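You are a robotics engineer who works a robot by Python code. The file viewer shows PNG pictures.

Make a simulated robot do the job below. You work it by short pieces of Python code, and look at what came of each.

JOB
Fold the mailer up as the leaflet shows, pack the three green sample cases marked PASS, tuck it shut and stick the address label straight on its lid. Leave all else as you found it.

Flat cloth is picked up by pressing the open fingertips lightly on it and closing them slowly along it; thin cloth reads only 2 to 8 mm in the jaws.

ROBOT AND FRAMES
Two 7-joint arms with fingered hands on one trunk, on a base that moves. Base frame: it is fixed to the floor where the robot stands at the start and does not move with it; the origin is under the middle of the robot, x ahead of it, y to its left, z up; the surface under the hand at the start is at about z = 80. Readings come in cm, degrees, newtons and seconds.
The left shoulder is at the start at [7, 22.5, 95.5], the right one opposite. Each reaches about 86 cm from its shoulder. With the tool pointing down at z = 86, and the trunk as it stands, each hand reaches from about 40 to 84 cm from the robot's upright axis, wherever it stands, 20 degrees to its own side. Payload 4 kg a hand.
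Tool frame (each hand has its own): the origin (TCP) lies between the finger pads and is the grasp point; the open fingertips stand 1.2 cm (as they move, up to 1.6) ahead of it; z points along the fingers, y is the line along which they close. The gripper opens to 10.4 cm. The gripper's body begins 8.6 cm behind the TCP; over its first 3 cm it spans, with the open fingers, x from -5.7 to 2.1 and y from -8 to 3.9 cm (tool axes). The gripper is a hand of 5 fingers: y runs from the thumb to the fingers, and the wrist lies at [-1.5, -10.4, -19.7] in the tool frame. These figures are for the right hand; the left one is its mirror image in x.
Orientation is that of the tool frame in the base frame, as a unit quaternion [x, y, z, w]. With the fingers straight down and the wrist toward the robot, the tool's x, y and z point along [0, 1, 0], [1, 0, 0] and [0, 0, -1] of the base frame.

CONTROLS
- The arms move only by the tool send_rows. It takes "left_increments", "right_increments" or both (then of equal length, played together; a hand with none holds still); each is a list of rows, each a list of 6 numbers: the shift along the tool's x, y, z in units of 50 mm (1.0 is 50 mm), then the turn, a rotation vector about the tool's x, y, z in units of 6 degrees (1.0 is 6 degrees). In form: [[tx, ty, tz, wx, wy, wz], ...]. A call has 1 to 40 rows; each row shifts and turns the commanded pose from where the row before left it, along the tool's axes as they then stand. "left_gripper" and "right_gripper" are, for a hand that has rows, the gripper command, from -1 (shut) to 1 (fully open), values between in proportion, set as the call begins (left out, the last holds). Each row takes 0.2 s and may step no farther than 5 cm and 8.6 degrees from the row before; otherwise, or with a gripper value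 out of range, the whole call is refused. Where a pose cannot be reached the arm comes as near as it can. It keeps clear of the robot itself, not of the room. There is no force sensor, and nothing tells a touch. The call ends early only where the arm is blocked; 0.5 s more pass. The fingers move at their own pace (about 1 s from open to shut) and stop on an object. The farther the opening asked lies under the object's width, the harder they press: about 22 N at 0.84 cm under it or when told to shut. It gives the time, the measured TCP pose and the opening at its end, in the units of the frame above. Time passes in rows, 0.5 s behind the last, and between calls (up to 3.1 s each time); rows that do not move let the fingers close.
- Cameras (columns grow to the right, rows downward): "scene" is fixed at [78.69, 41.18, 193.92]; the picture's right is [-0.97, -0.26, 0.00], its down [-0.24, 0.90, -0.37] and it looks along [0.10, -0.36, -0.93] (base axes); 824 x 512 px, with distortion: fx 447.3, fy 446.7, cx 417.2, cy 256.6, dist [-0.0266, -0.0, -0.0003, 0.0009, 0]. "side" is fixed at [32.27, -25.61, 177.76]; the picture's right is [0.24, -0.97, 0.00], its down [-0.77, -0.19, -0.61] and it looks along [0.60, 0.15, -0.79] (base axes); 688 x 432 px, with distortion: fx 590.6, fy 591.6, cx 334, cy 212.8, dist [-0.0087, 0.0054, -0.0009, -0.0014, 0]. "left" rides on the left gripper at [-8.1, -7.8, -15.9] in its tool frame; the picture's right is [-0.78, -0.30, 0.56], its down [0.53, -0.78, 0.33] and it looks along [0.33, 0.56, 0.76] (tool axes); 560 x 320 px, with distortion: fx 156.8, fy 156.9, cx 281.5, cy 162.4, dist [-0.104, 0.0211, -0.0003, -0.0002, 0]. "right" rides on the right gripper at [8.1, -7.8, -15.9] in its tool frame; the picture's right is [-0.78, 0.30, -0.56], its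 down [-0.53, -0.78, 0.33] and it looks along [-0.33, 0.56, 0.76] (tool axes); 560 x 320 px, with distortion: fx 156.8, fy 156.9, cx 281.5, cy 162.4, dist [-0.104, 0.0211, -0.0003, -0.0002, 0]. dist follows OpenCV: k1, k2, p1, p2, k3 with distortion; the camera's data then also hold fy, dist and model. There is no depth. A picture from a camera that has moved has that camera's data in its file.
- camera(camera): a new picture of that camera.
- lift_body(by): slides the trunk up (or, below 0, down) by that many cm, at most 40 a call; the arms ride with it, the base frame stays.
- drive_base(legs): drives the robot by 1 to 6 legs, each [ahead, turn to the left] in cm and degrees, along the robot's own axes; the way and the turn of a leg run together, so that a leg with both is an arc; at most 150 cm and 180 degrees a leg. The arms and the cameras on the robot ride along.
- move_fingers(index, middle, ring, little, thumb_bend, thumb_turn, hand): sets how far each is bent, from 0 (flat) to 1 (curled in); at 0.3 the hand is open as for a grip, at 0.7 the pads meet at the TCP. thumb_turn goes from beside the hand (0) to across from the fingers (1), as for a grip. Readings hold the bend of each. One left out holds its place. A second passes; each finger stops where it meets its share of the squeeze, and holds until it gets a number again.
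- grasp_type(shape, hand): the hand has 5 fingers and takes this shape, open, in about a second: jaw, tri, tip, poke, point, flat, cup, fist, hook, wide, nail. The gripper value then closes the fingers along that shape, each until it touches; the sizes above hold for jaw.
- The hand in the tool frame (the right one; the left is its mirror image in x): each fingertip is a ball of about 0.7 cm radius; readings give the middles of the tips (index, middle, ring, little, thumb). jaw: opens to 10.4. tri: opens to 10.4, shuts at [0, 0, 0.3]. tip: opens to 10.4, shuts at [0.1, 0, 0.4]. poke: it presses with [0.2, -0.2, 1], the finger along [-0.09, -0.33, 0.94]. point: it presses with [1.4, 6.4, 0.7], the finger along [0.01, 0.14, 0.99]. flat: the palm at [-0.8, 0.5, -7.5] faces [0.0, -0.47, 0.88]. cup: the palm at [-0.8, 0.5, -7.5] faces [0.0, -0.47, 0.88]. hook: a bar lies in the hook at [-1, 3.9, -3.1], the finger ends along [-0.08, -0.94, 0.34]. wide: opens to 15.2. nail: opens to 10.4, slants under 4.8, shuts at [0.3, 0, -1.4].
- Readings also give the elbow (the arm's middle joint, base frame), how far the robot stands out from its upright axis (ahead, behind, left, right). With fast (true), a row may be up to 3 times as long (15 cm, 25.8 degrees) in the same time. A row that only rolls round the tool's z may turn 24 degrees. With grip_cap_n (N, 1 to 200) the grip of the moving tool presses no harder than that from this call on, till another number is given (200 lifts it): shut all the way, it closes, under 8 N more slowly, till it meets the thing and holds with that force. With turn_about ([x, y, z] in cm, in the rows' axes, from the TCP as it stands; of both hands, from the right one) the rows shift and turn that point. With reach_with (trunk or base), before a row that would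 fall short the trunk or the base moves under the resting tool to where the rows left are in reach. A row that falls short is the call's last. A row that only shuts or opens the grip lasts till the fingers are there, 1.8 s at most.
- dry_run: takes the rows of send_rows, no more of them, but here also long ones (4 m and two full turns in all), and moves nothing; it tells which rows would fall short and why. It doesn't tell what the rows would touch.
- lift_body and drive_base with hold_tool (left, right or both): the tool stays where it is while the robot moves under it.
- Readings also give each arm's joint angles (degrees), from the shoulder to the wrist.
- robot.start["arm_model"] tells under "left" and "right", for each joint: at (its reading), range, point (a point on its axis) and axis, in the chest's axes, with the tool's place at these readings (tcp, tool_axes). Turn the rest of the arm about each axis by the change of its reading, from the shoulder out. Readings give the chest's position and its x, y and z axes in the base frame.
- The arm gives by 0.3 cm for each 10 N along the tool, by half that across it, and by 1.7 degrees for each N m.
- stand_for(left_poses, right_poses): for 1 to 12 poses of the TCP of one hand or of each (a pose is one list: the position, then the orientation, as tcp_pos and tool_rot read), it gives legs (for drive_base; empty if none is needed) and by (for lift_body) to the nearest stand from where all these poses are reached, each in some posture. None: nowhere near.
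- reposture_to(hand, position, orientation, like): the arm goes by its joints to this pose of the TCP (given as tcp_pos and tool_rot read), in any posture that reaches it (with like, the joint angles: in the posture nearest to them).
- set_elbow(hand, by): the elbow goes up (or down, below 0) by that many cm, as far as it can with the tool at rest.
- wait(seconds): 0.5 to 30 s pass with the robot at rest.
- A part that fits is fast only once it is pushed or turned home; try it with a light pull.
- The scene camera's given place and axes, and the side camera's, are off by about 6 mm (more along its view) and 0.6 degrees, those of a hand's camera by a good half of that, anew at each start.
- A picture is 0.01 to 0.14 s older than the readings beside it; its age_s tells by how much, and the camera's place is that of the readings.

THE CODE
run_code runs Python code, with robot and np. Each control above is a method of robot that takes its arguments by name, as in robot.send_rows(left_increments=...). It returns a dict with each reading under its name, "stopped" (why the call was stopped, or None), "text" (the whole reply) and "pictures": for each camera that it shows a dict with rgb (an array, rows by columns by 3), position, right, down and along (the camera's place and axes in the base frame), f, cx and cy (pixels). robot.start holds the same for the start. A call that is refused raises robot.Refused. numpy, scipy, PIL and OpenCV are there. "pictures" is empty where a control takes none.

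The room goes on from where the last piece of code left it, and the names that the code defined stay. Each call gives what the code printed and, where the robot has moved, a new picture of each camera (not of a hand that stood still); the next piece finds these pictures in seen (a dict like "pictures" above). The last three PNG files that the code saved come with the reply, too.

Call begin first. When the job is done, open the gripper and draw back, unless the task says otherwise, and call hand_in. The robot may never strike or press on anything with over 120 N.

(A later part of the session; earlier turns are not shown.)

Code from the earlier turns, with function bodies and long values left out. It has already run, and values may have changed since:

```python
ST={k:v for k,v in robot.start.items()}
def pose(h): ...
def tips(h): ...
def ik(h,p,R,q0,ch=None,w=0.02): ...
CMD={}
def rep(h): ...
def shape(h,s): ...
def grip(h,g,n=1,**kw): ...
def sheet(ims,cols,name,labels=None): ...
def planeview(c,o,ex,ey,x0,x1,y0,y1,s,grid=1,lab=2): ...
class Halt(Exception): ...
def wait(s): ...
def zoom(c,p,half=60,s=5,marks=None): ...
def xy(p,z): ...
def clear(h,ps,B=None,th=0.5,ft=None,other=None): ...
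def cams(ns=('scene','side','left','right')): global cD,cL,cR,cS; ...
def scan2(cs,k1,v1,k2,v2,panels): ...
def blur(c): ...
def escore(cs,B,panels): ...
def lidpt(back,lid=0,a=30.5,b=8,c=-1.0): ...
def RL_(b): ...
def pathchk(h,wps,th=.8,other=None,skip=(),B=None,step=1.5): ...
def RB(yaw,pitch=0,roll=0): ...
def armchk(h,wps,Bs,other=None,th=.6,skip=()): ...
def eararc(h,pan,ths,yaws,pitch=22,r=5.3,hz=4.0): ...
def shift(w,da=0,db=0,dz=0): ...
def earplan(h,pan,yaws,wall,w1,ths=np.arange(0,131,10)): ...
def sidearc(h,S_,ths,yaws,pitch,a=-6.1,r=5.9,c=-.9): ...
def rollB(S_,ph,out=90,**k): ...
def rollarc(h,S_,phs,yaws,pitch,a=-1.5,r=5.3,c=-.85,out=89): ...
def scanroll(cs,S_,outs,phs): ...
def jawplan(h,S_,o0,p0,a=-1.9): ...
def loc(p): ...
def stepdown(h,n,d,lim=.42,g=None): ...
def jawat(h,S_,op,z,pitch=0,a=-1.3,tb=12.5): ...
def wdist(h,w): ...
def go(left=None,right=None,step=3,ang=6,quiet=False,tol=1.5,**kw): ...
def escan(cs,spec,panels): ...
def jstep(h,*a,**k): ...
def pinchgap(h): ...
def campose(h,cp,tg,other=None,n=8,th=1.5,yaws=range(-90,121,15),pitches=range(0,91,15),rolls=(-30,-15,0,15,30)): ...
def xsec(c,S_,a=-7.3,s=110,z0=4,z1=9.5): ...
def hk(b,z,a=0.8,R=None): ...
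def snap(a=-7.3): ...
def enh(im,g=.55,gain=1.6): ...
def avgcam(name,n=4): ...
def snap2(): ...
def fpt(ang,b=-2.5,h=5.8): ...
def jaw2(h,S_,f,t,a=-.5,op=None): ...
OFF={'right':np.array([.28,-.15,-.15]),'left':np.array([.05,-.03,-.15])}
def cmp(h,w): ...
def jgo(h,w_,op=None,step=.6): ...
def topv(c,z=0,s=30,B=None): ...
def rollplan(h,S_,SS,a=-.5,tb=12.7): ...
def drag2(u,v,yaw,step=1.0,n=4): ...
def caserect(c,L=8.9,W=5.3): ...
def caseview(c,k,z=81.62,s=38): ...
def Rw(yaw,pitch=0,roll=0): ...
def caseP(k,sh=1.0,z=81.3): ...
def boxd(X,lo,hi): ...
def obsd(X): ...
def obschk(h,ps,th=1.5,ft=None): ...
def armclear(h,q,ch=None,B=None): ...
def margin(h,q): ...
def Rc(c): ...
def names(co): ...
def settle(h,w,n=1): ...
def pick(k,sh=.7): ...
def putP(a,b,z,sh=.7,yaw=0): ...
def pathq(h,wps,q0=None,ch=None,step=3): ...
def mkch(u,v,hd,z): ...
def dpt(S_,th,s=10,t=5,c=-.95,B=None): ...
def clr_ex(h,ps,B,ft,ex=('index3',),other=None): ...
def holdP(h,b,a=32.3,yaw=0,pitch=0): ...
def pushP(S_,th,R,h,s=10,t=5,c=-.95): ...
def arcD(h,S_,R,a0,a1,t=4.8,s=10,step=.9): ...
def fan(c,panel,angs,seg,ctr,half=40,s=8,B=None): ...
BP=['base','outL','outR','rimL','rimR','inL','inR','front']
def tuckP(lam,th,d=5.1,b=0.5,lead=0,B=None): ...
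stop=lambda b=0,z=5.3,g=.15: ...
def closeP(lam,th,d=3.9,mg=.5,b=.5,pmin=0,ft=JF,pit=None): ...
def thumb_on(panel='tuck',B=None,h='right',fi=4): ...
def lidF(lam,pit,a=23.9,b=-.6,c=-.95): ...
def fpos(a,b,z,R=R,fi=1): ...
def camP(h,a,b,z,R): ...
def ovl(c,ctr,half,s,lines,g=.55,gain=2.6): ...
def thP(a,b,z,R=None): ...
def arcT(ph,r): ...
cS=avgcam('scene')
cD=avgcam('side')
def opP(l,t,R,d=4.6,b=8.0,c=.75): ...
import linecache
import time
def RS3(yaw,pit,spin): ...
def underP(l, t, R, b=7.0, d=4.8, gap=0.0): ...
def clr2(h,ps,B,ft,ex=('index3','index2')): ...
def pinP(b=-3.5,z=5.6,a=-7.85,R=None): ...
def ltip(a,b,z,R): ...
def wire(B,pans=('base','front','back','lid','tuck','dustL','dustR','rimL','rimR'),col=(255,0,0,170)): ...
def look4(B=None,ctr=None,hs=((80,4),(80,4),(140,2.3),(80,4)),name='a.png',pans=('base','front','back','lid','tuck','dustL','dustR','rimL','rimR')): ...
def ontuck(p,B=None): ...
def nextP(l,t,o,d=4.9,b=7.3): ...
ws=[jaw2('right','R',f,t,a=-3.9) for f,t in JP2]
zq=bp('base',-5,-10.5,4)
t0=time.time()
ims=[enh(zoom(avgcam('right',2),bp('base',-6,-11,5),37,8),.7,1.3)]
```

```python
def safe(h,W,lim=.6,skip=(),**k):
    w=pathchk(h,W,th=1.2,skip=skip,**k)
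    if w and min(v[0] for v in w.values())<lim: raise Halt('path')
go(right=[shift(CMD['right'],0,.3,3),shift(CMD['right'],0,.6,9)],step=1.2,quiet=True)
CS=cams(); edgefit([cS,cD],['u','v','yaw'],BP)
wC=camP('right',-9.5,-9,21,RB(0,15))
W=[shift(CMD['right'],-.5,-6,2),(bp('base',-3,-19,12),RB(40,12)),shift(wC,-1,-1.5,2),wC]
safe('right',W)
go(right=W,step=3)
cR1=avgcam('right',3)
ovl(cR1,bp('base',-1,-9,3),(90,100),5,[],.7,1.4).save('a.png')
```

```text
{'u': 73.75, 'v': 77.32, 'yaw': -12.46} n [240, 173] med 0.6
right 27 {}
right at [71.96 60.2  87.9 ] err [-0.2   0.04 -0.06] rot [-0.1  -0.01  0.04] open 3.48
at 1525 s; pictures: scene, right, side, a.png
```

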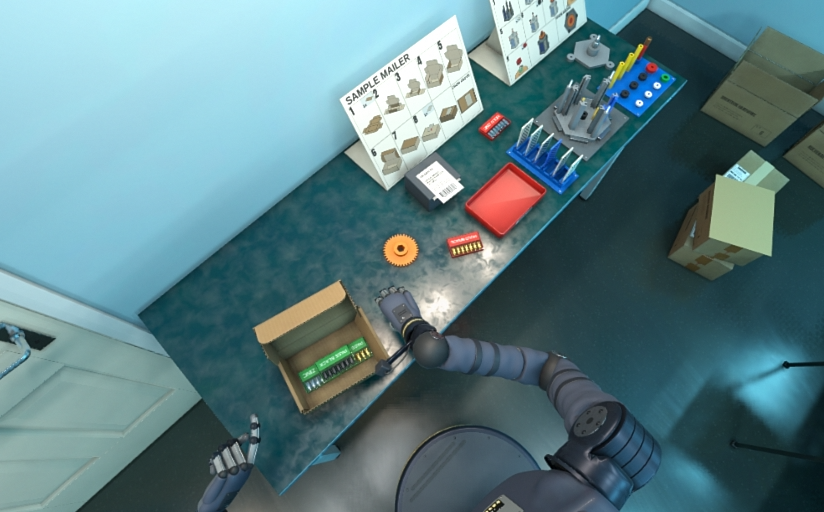

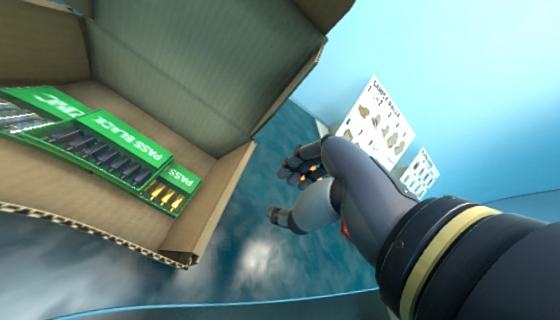

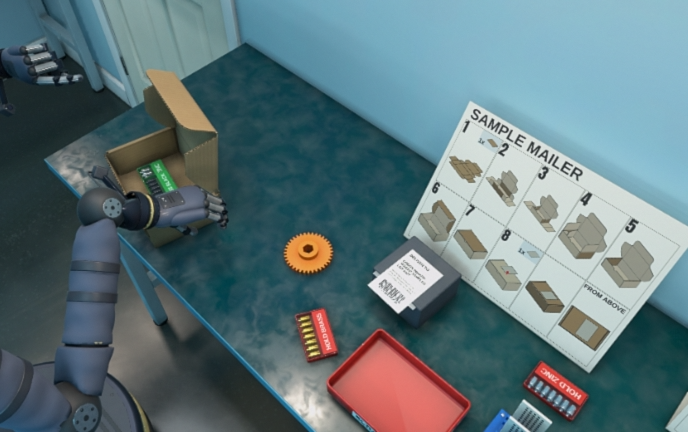

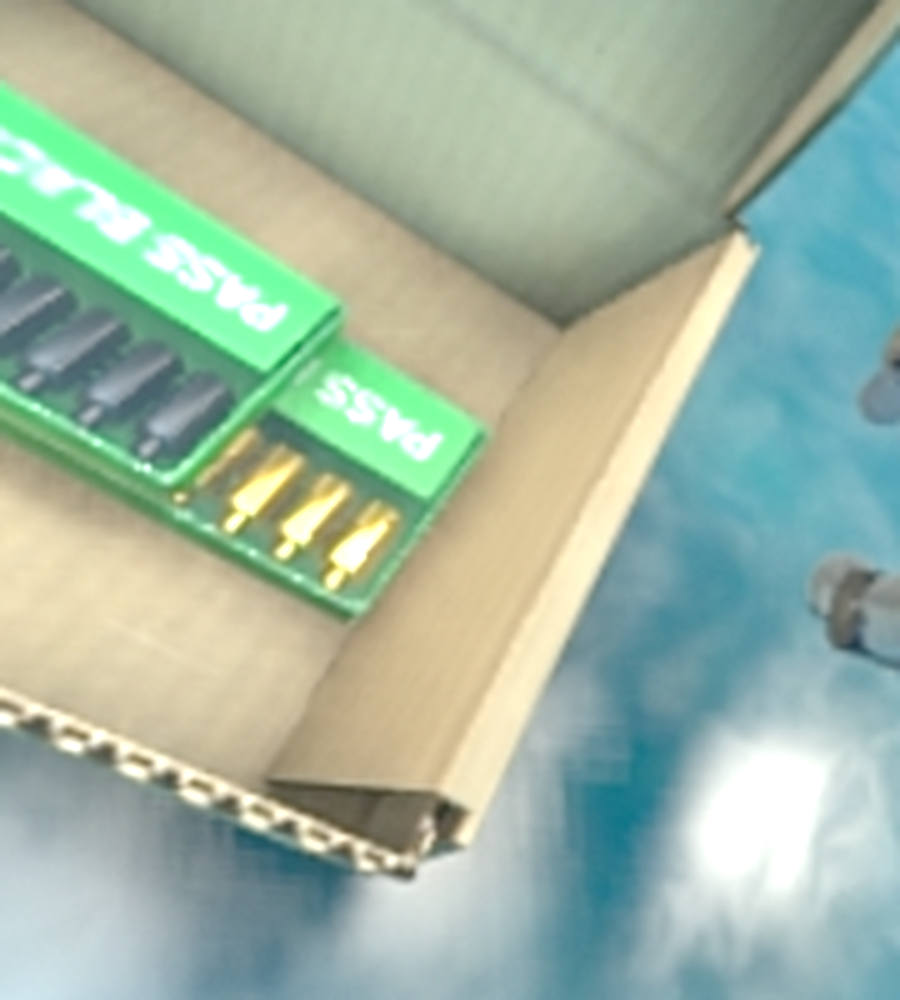

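```python
edgefit([cS,cD,cR1],['u','v','yaw'],['outL','outR','rimL','rimR','front','back'])
Rb,tb=ptf('base')
a=enh(planeview(cR1,bp('base',-7.25,0,0),-Rb[:,1],Rb[:,2],7,14,-1,10,90,grid=.5),.7,1.4)
b=enh(planeview(cR1,bp('base',7.25,0,0),-Rb[:,1],Rb[:,2],7,14,-1,10,90,grid=.5),.7,1.4)
sheet([a,b],2,'a.png')
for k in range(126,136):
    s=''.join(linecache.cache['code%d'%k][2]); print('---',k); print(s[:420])
```

```text
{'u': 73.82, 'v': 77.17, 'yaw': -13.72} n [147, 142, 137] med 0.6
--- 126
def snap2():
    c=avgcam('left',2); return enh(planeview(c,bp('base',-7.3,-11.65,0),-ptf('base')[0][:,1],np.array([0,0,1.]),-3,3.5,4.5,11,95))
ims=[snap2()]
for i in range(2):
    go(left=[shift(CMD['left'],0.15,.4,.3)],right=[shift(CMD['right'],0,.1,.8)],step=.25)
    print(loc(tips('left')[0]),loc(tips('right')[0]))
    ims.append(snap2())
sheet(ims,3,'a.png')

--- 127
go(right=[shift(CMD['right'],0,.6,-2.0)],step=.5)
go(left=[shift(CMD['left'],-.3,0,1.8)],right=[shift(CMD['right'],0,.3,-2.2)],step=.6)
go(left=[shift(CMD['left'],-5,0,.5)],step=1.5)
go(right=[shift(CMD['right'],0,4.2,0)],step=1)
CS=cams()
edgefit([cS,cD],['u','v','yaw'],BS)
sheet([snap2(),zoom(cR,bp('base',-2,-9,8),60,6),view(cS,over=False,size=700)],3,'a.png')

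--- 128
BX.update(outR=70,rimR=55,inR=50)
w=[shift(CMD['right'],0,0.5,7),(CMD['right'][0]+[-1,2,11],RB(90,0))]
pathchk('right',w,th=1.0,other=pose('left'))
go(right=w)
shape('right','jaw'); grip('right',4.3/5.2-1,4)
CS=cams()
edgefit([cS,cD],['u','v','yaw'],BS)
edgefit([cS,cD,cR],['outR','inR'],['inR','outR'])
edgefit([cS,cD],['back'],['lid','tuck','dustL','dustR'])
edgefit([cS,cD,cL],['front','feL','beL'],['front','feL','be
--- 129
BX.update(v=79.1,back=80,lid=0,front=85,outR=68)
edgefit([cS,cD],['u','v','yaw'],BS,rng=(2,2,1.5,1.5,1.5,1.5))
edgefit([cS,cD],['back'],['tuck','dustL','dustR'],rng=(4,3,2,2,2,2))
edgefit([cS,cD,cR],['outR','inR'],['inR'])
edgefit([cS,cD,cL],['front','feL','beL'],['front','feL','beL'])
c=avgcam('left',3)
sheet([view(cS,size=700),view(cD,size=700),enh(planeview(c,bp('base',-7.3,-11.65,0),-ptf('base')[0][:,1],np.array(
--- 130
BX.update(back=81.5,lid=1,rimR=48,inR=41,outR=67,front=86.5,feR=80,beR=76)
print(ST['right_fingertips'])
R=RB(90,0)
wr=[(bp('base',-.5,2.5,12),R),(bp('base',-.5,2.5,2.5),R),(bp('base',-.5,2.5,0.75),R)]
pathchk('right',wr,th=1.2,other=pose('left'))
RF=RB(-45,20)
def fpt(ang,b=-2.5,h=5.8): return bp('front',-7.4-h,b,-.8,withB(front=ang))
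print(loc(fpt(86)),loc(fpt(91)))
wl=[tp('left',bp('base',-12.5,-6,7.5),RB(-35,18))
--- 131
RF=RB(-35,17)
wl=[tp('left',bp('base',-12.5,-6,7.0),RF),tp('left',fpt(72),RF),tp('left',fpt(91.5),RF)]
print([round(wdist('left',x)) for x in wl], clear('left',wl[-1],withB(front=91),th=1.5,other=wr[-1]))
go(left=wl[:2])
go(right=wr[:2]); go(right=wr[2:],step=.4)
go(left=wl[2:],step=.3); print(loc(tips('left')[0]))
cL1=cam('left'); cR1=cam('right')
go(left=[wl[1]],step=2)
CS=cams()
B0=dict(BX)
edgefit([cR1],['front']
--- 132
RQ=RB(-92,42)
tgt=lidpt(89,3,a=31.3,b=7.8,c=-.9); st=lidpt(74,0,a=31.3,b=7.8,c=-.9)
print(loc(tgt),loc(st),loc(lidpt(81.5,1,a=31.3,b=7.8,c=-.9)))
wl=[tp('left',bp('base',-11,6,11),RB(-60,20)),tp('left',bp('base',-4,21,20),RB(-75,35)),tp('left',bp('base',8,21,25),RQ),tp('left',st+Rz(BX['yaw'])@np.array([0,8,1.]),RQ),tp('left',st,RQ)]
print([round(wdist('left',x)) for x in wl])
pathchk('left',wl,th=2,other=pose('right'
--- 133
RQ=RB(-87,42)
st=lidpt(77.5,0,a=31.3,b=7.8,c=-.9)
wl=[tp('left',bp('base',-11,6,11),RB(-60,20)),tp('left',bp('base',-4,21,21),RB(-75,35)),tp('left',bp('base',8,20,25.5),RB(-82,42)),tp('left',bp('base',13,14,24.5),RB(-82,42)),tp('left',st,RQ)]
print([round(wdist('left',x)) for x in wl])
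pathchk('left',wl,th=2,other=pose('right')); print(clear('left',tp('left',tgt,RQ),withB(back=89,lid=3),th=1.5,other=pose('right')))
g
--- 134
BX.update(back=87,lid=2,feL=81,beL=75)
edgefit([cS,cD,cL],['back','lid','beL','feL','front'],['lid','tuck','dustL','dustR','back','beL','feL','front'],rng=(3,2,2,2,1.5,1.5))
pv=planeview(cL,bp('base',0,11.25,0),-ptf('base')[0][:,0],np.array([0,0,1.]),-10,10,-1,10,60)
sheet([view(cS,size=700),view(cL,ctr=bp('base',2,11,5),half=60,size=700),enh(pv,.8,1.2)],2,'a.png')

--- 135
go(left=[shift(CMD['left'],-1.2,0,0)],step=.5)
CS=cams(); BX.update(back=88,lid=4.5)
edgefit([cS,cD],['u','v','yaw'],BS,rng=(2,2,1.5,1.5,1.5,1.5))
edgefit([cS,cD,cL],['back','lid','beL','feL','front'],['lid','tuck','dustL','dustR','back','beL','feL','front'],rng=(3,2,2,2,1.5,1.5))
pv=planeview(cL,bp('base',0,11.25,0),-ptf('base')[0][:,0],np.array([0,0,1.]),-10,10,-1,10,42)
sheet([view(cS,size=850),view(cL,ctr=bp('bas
at 1525 s; pictures: a.png
```

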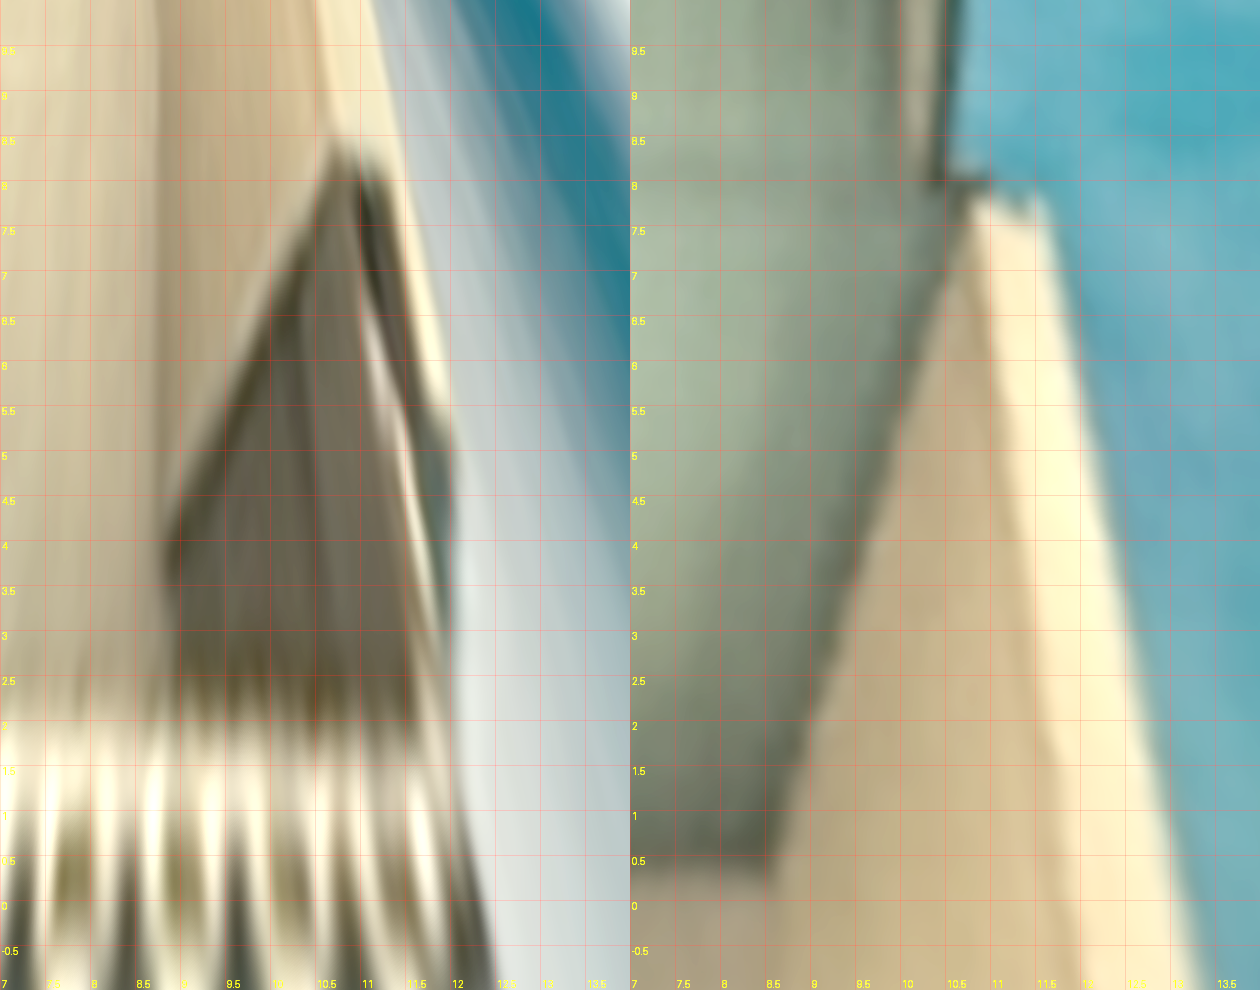

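```python
BX.update(inR=73)
for pit in (45,55,65,75):
  for yaw in (0,-10):
    w=camP('right',-13.5,-11.2,10,RB(yaw,pit)); q,e=ik('right',w[0],w[1],np.array(ST['right_joint angles']))
    print(pit,yaw,loc(w[0]).round(1),clear('right',w,th=3),round(wdist('right',w)),margin('right',q),armclear('right',q))
```

```text
45 0 [  3.3 -19.3   4.3] {('thumb3', 'table'): 1.8, ('thumb2', 'table'): 2.5} 40 (4, 34) ('front', 9.7, array([26., 43., 90.]))
45 -10 [  1.6 -22.1   4.3] {('thumb3', 'table'): 1.8, ('thumb2', 'table'): 2.5} 39 (4, 32) ('front', 10.3, array([24., 45., 89.]))
55 0 [  4.  -19.3   7.3] {} 41 (4, 35) ('table', 9.1, array([27., 42., 90.]))
55 -10 [  2.3 -22.2   7.3] {} 40 (4, 34) ('table', 10.1, array([25., 45., 90.]))
65 0 [  4.2 -19.3  10.3] {} 41 (4, 37) ('table', 8.5, array([27., 42., 91.]))
65 -10 [  2.5 -22.3  10.3] {} 41 (4, 35) ('table', 9.5, array([25., 44., 90.]))
75 0 [  3.9 -19.3  13.4] {} 42 (4, 38) ('table', 7.8, array([29., 40., 92.]))
75 -10 [  2.2 -22.2  13.4] {} 41 (4, 37) ('table', 8.8, array([26., 43., 90.]))
at 1525 s; pictures: none, as the robot has not moved
```

```python
wP=camP('right',-13.5,-11.2,10,RB(0,62))
W=[camP('right',-14,-12,18,RB(0,35)),wP]
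safe('right',W); print(obschk('right',wP,th=4))
go(right=W,step=2.5,ang=5)
cR2=avgcam('right',3)
Rb,tb=ptf('base')
a=enh(planeview(cR2,bp('base',-7.3,0,0),-Rb[:,1],Rb[:,2],9,13.5,5,9.5,180,grid=.5),.7,1.4)
b=ovl(cR2,bp('base',-7.3,-11.2,7.3),50,8,[],.7,1.4)
sheet([a,b],2,'a.png')
```

```text
right 11 {}
{}
right at [73.21 57.52 89.71] err [-0.11  0.1  -0.01] rot [ 0.15  0.02 -0.06] open 3.48
at 1528 s; pictures: scene, right, side, a.png
```

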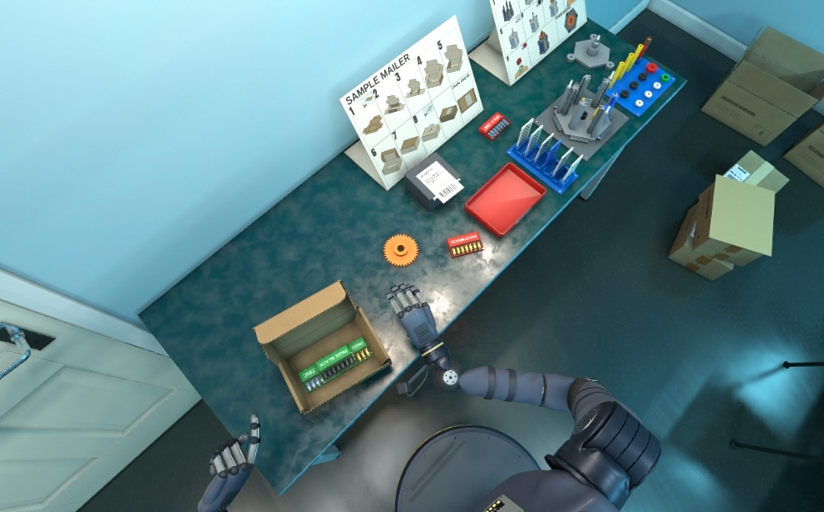

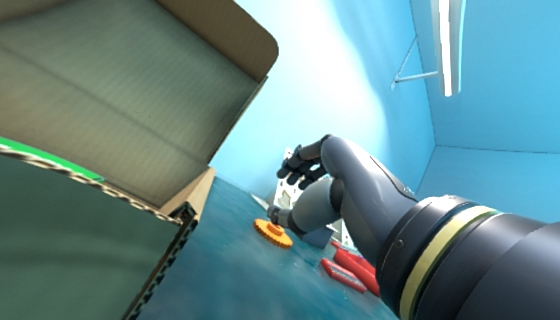

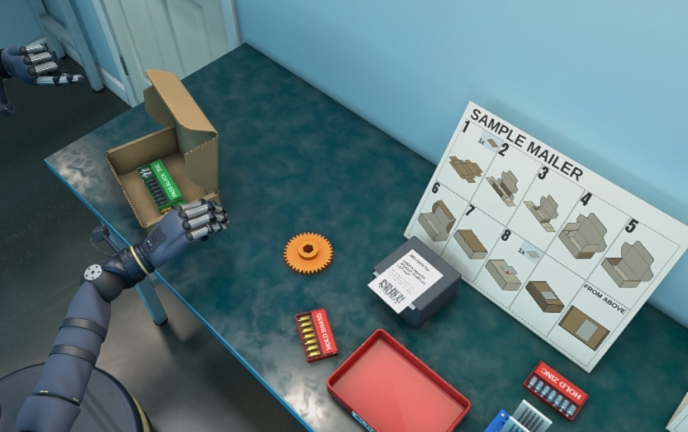

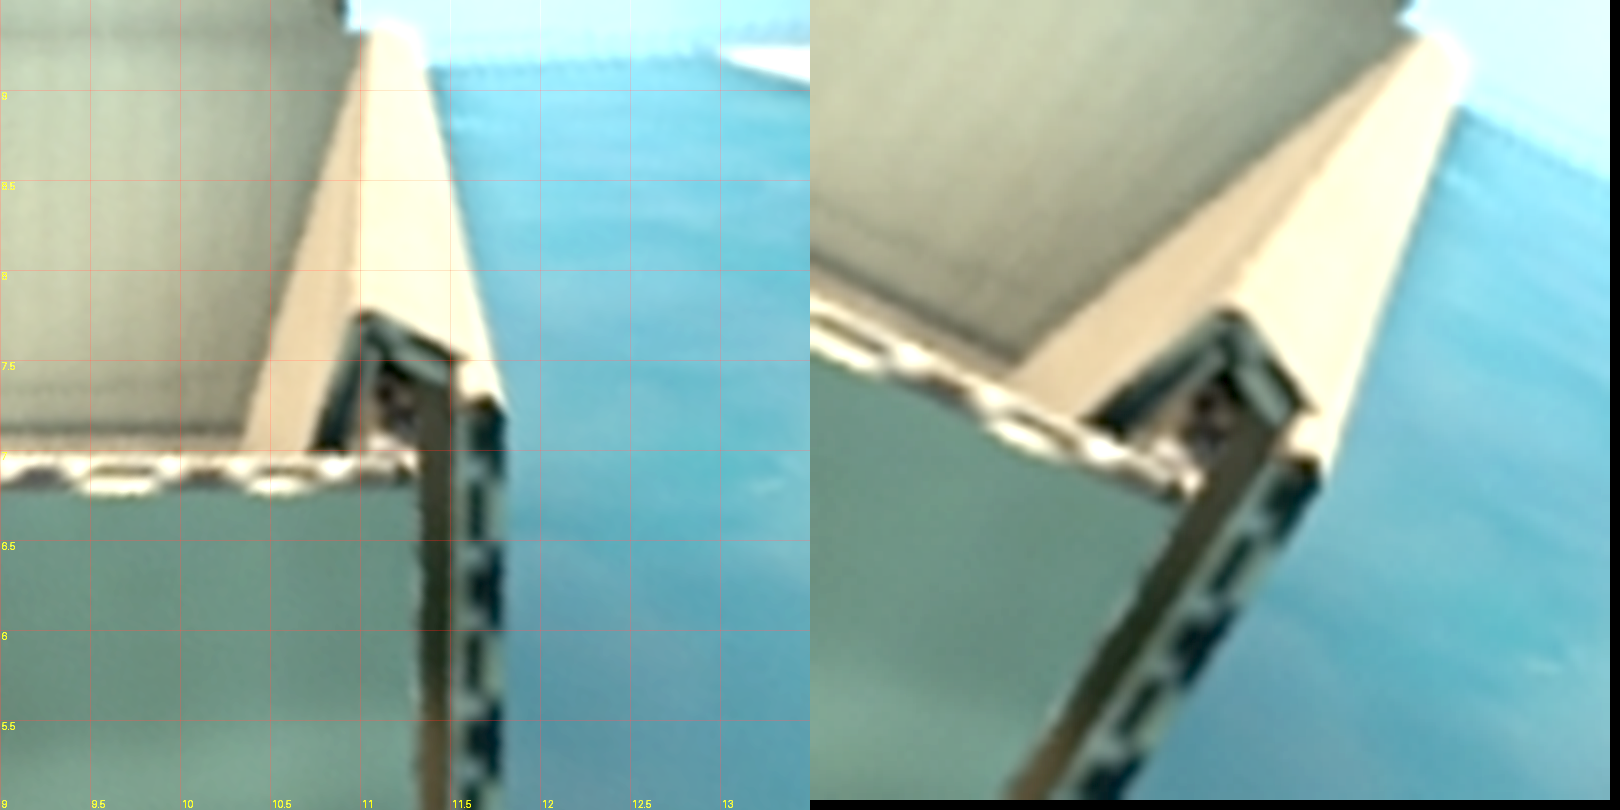

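```python
go(right=[camP('right',-14,-13,20,RB(0,35))],step=3,ang=6,quiet=True)
shape('right','poke'); PKR=np.array(ST['right_fingertips']); print(PKR)
BX.update(rimR=64,inR=99)
print('ridge model',loc(bp('rimR',-4,-19.6,-.12)).round(2),loc(bp('rimR',-4,-18.85,-.12)).round(2))
for yaw in (60,75,90):
    R=RB(yaw,-17); w=(bp('base',-4.3,-11.0,8.5)-R@PKR[0],R); q,e=ik('right',w[0],w[1],np.array(ST['right_joint angles']))
    print(yaw,(R@np.array([-.09,-.33,.94])).round(2),clear('right',w,th=2.5),round(wdist('right',w)),q.round(),round(e,2),margin('right',q),armclear('right',q))
```

```text
[[ 0.19  0.37  0.44]
 [-0.88 -0.35 -4.49]
 [-2.52 -0.75 -5.18]
 [-3.95 -0.83 -5.6 ]
 [ 1.21 -0.04 -3.59]]
ridge model [ -4.   -11.03   7.64] [ -4.   -11.7    7.31]
60 [-0.34 -0.49 -0.8 ] {('index3', 'feR'): 0.5, ('index2', 'feR'): 2.4, ('palm', 'dustR'): 0.6, ('ring1', 'dustR'): 2.0, ('little2', 'dustR'): 1.1, ('little1', 'dustR'): 0.4, ('index3', 'outR'): 0.7, ('index3', 'rimR'): 0.2, ('index2', 'rimR'): 2.0, ('index3', 'inR'): 0.2, ('index2', 'inR'): 2.0} 42 [ 72.  40. -83. 105.  68. -70.  20.] 0.0 (4, 39) ('tuck', 9.5, array([ 50.,  36., 112.]))
75 [-0.2  -0.56 -0.8 ] {('index3', 'feR'): 0.5, ('index2', 'feR'): 2.5, ('palm', 'dustR'): 1.5, ('little3', 'dustR'): 2.4, ('little2', 'dustR'): 2.1, ('little1', 'dustR'): 1.8, ('index3', 'outR'): 0.7, ('index3', 'rimR'): 0.2, ('index2', 'rimR'): 2.0, ('index3', 'inR'): 0.2, ('index2', 'inR'): 2.0} 43 [ 71.  39. -82. 103.  74. -69.   1.] 0.0 (4, 41) ('tuck', 8.6, array([ 50.,  36., 112.]))
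90 [-0.05 -0.59 -0.8 ] {('index3', 'feR'): 0.5, ('index2', 'feR'): 2.5, ('little3', 'dustR'): 2.4, ('index3', 'outR'): 0.7, ('index3', 'rimR'): 0.2, ('index2', 'rimR'): 2.0, ('index3', 'inR'): 0.2, ('index2', 'inR'): 2.0} 44 [ 71.  38. -82. 100.  81. -70. -17.] 0.0 (4, 44) ('tuck', 7.5, array([ 51.,  37., 112.]))
at 1531 s; pictures: scene, right, side
```

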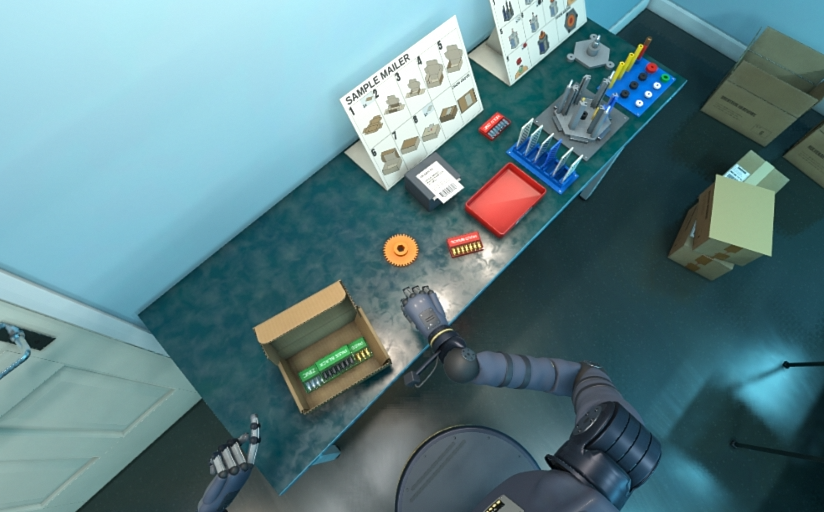

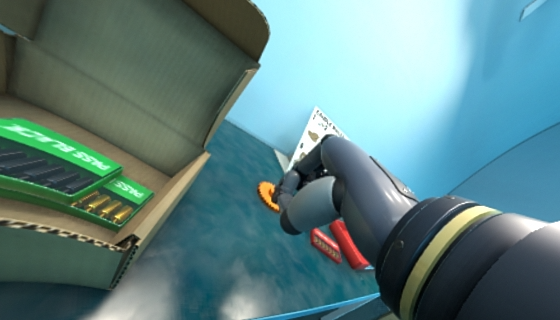

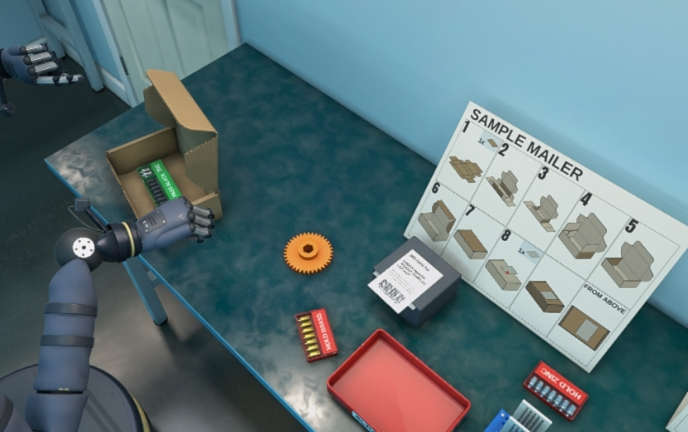

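```python
RK=RB(80,17)
def rtip(a,b,z,R=None,ft=None): R=RK if R is None else R; return (bp('base',a,b,z)-R@(PKR[0] if ft is None else ft),R)
W=[rtip(-4,-17,13,RB(45,22)),rtip(-3,-12.5,11),rtip(-3,-10.8,9.2)]
safe('right',W); go(right=W,step=2.5,ang=5,quiet=True); settle('right',W[-1],2)
print(loc(tips('right')[0]).round(2), clear('right',rtip(-3,-10.8,7.9),th=2))
CS=cams()
look4(ctr=bp('base',-3,-11,8),hs=((40,8),(40,8),(70,4.5),(70,4.5)),pans=('front','rimR','outR'))
```

```text
right 20 {('little2', 'dustR'): (0.8, 19), ('little1', 'dustR'): (0.8, 19), ('index3', 'rimR'): (0.9, 19), ('index3', 'inR'): (0.9, 19)}
[ -3.13 -11.07   9.22] {('index3', 'feR'): -0.0, ('index2', 'feR'): 1.9, ('little2', 'dustR'): 1.2, ('little1', 'dustR'): 1.1, ('index3', 'outR'): 0.1, ('index2', 'outR'): 1.9, ('index3', 'rimR'): -0.4, ('index2', 'rimR'): 1.5, ('index3', 'inR'): -0.4, ('index2', 'inR'): 1.5}
at 1535 s; pictures: scene, right, side, a.png
```

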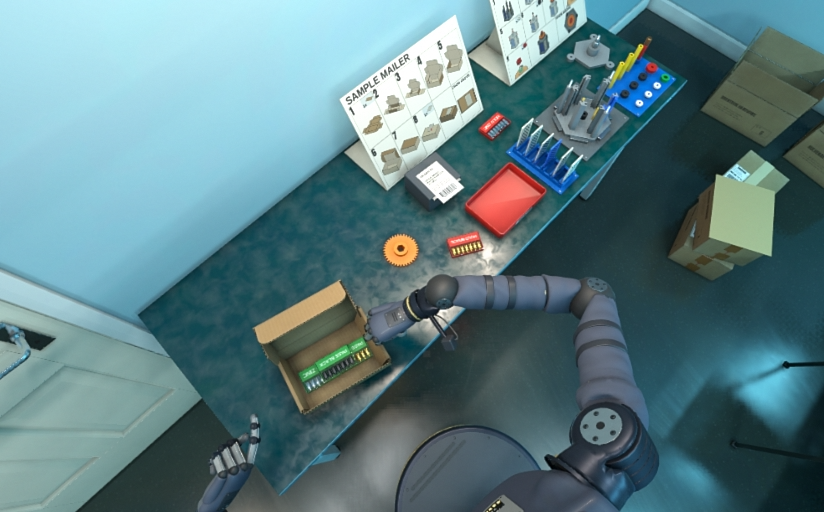

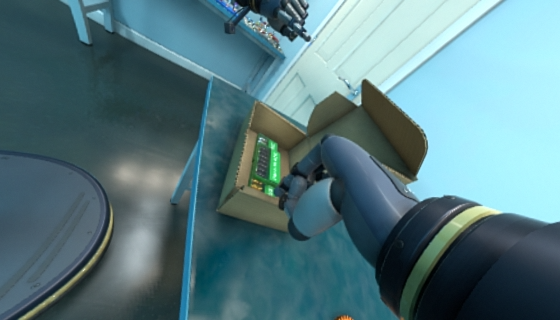

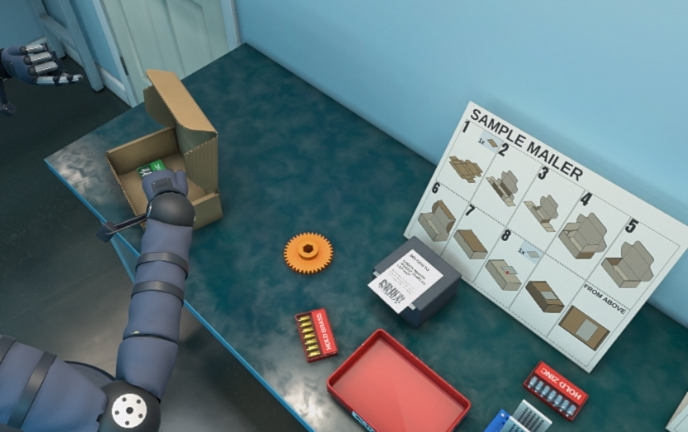

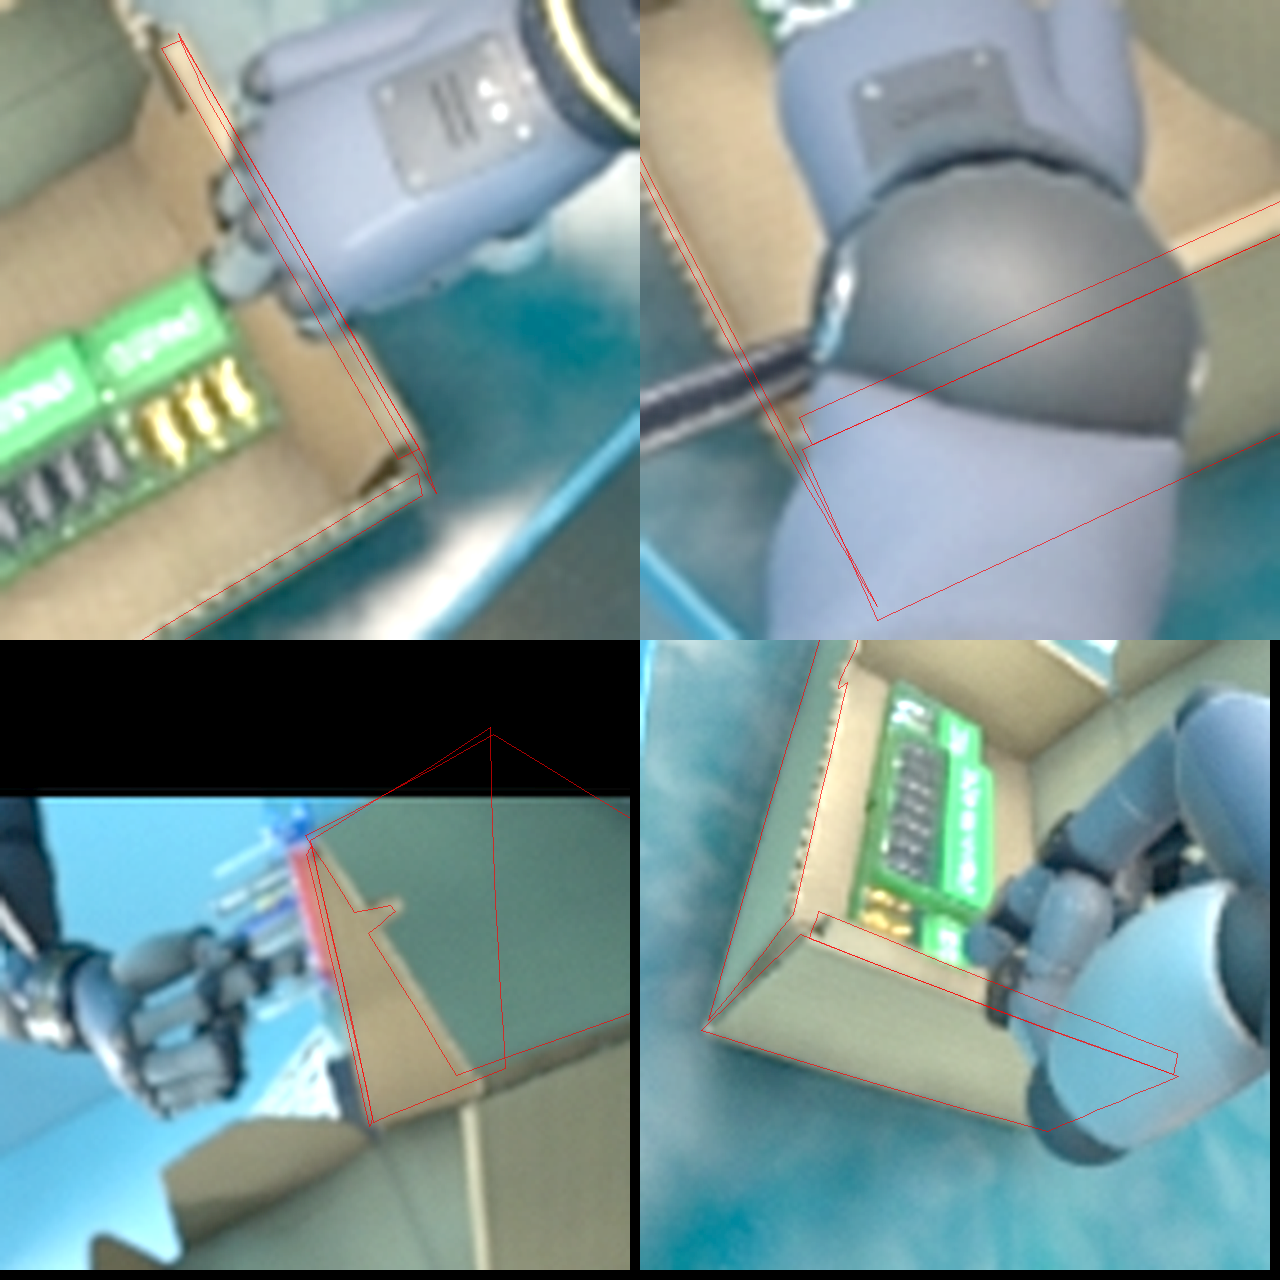

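```python
def stat(h='right'):
    p,R=pose(h); Rb,tb=ptf('base'); e=(p-CMD[h][0])@Rb
    print('lag',e.round(2),'tip',loc(tips(h)[0]).round(2),'ft',np.round(ST[h+'_fingertips'][0],2)); return e
go(right=[shift(CMD['right'],0,.3,-.3)],step=.3,quiet=True); stat()
ims=[]; zq=bp('base',-4,-10,4)
for i in range(7):
    go(right=[shift(CMD['right'],0,0,-.25)],step=.125,quiet=True); e=stat()
    if i in (1,4,6) or e[2]>.7: ims.append(enh(zoom(avgcam('scene',2),zq,30,10),.7,1.3))
    if e[2]>.7: break
sheet(ims,3,'a.png')
```

```text
lag [-0.04 -0.05  0.09] tip [ -3.1  -10.91   8.99] ft [0.19 0.02 0.33]
lag [-0.06 -0.14 -0.  ] tip [ -3.12 -11.01   8.65] ft [0.19 0.02 0.33]
lag [-0.11 -0.12 -0.04] tip [ -3.17 -10.98   8.36] ft [0.19 0.02 0.33]
lag [-0.18 -0.09  0.07] tip [ -3.24 -10.95   8.22] ft [0.19 0.02 0.33]
lag [-0.19 -0.09  0.14] tip [ -3.46 -11.07   8.08] ft [ 0.38 -0.11  0.25]
lag [-0.3  -0.    0.26] tip [ -3.32 -10.66   7.88] ft [0.18 0.21 0.42]
lag [-0.31  0.    0.35] tip [ -3.29 -10.66   7.77] ft [0.15 0.23 0.37]
lag [-0.28  0.17  0.42] tip [ -3.27 -10.56   7.71] ft [0.14 0.19 0.24]
at 1541 s; pictures: scene, right, side, a.png
```

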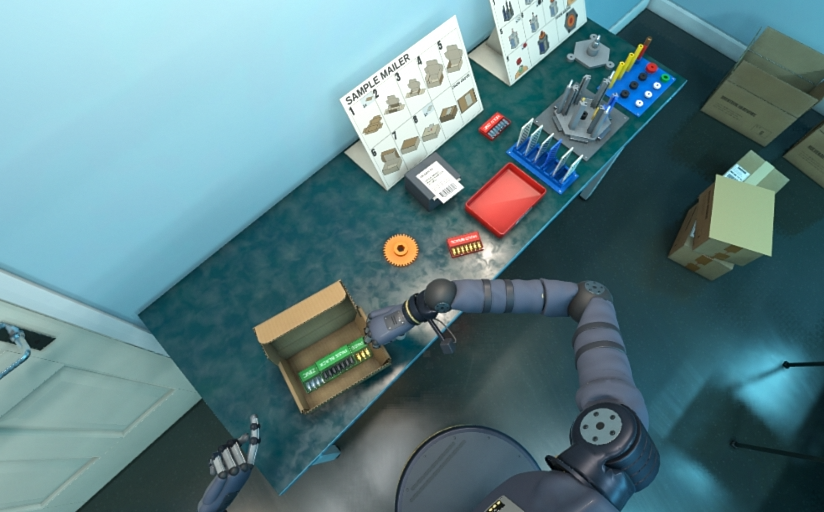

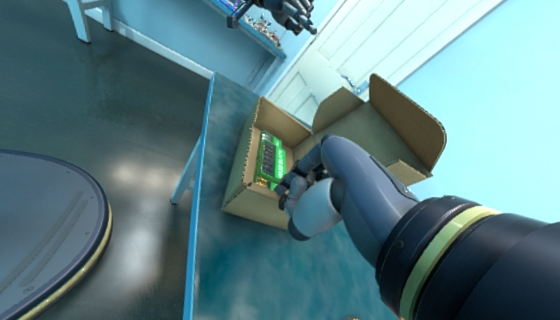

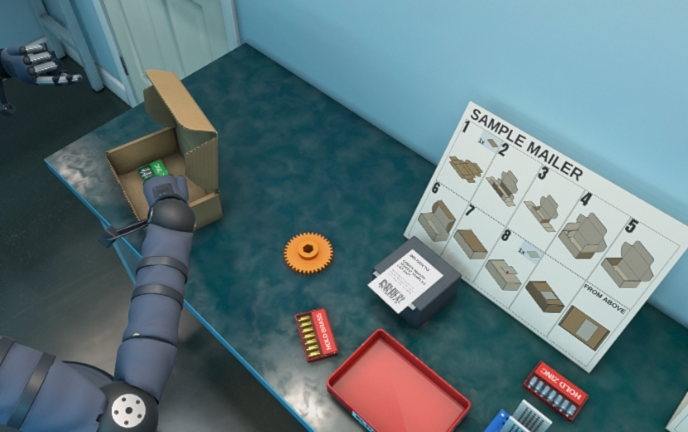

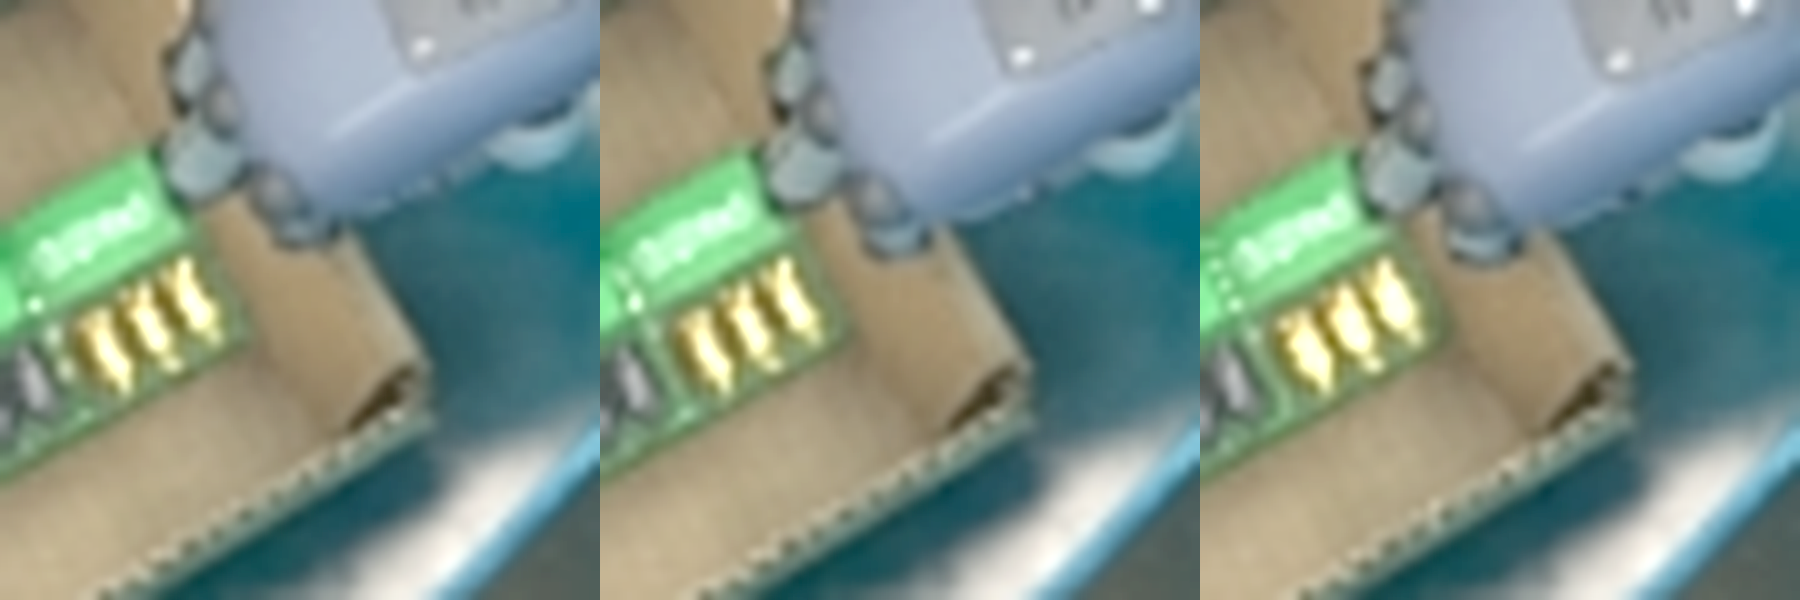

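```python
go(right=[shift(CMD['right'],0,0,1.6)],step=.4,quiet=True); stat()
go(right=[shift(CMD['right'],0.1,-.45,0)],step=.3,quiet=True); stat()
ims=[]
for i in range(9):
    go(right=[shift(CMD['right'],0,0,-.25)],step=.125,quiet=True); e=stat()
    if i in (4,6,8) or e[2]>.8: ims.append(enh(zoom(avgcam('scene',2),zq,30,10),.7,1.3))
    b_=loc(tips('right')[0])[1]
    if e[2]>.8 or b_>-10.6 or b_<-11.8: break
sheet(ims,3,'a.png')
```

```text
lag [ 0.02 -0.06  0.01] tip [ -3.25 -11.2    8.74] ft [ 0.34 -0.28  0.26]
lag [-0.13 -0.11 -0.1 ] tip [ -3.11 -11.4    8.71] ft [0.21 0.06 0.28]
lag [-0.07 -0.11 -0.  ] tip [ -3.05 -11.39   8.56] ft [0.21 0.06 0.28]
lag [-0.11  0.08  0.02] tip [ -3.08 -11.21   8.33] ft [0.21 0.06 0.28]
lag [-0.21 -0.12  0.06] tip [ -3.07 -11.13   8.05] ft [0.14 0.32 0.43]
lag [-0.16 -0.08  0.21] tip [ -3.24 -11.66   8.01] ft [ 0.26 -0.23  0.2 ]
lag [-0.17 -0.13  0.41] tip [ -3.15 -11.57   7.93] ft [ 0.18 -0.1   0.27]
lag [-0.19 -0.05  0.63] tip [ -3.2  -11.32   7.88] ft [0.25 0.05 0.34]
lag [-0.1   0.04  0.81] tip [ -3.08 -11.18   7.86] ft [0.22 0.11 0.31]
at 1549 s; pictures: scene, right, side, a.png
```

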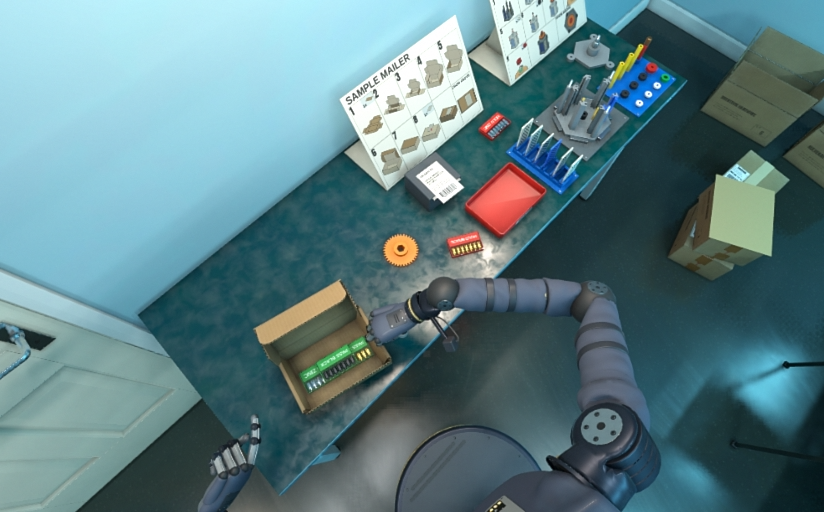

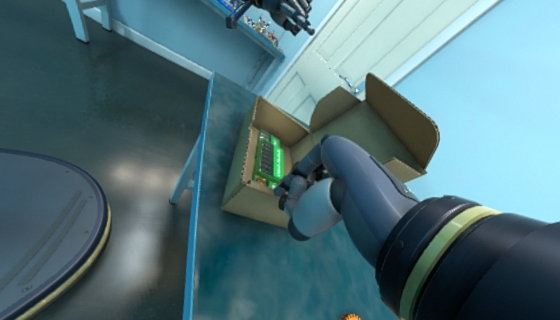

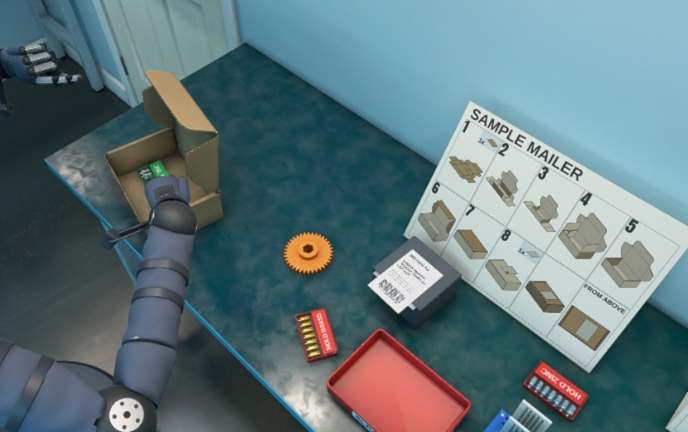

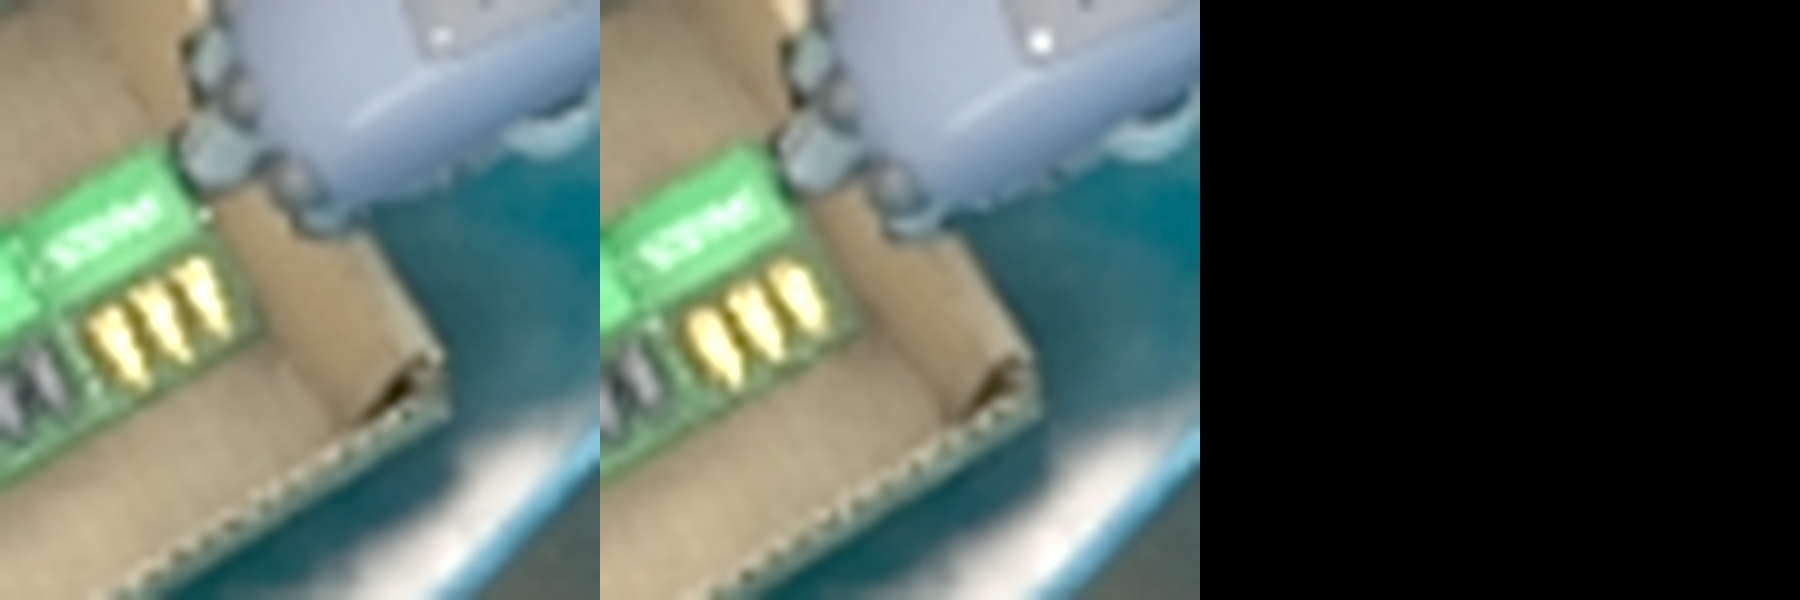

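```python
go(right=[shift(CMD['right'],0,-.08,-.15)],step=.1,quiet=True); stat()
ims=[enh(zoom(avgcam('scene',2),zq,30,10),.7,1.3)]
for T_ in (3,7,10,20,20):
    wait(T_); e=stat()
    if T_ in (10,20): ims.append(enh(zoom(avgcam('scene',2),zq,30,10),.7,1.3))
    if e[2]<.4: break
sheet(ims[:1]+ims[-2:],3,'a.png')
```

```text
lag [-0.09  0.11  0.97] tip [ -3.07 -11.19   7.87] ft [0.22 0.11 0.31]
lag [-0.07  0.36  0.95] tip [ -3.35 -11.53   7.82] ft [ 0.41 -0.49  0.14]
lag [-0.15  0.29  0.98] tip [ -3.39 -11.75   7.9 ] ft [ 0.36 -0.61  0.05]
lag [-0.16  0.33  0.97] tip [ -3.41 -11.7    7.89] ft [ 0.36 -0.61  0.05]
lag [-0.16  0.33  0.97] tip [ -3.41 -11.7    7.89] ft [ 0.36 -0.61  0.05]
lag [-0.17  0.32  0.97] tip [ -3.41 -11.71   7.89] ft [ 0.36 -0.61  0.05]
at 1610 s; pictures: scene, side, a.png
```

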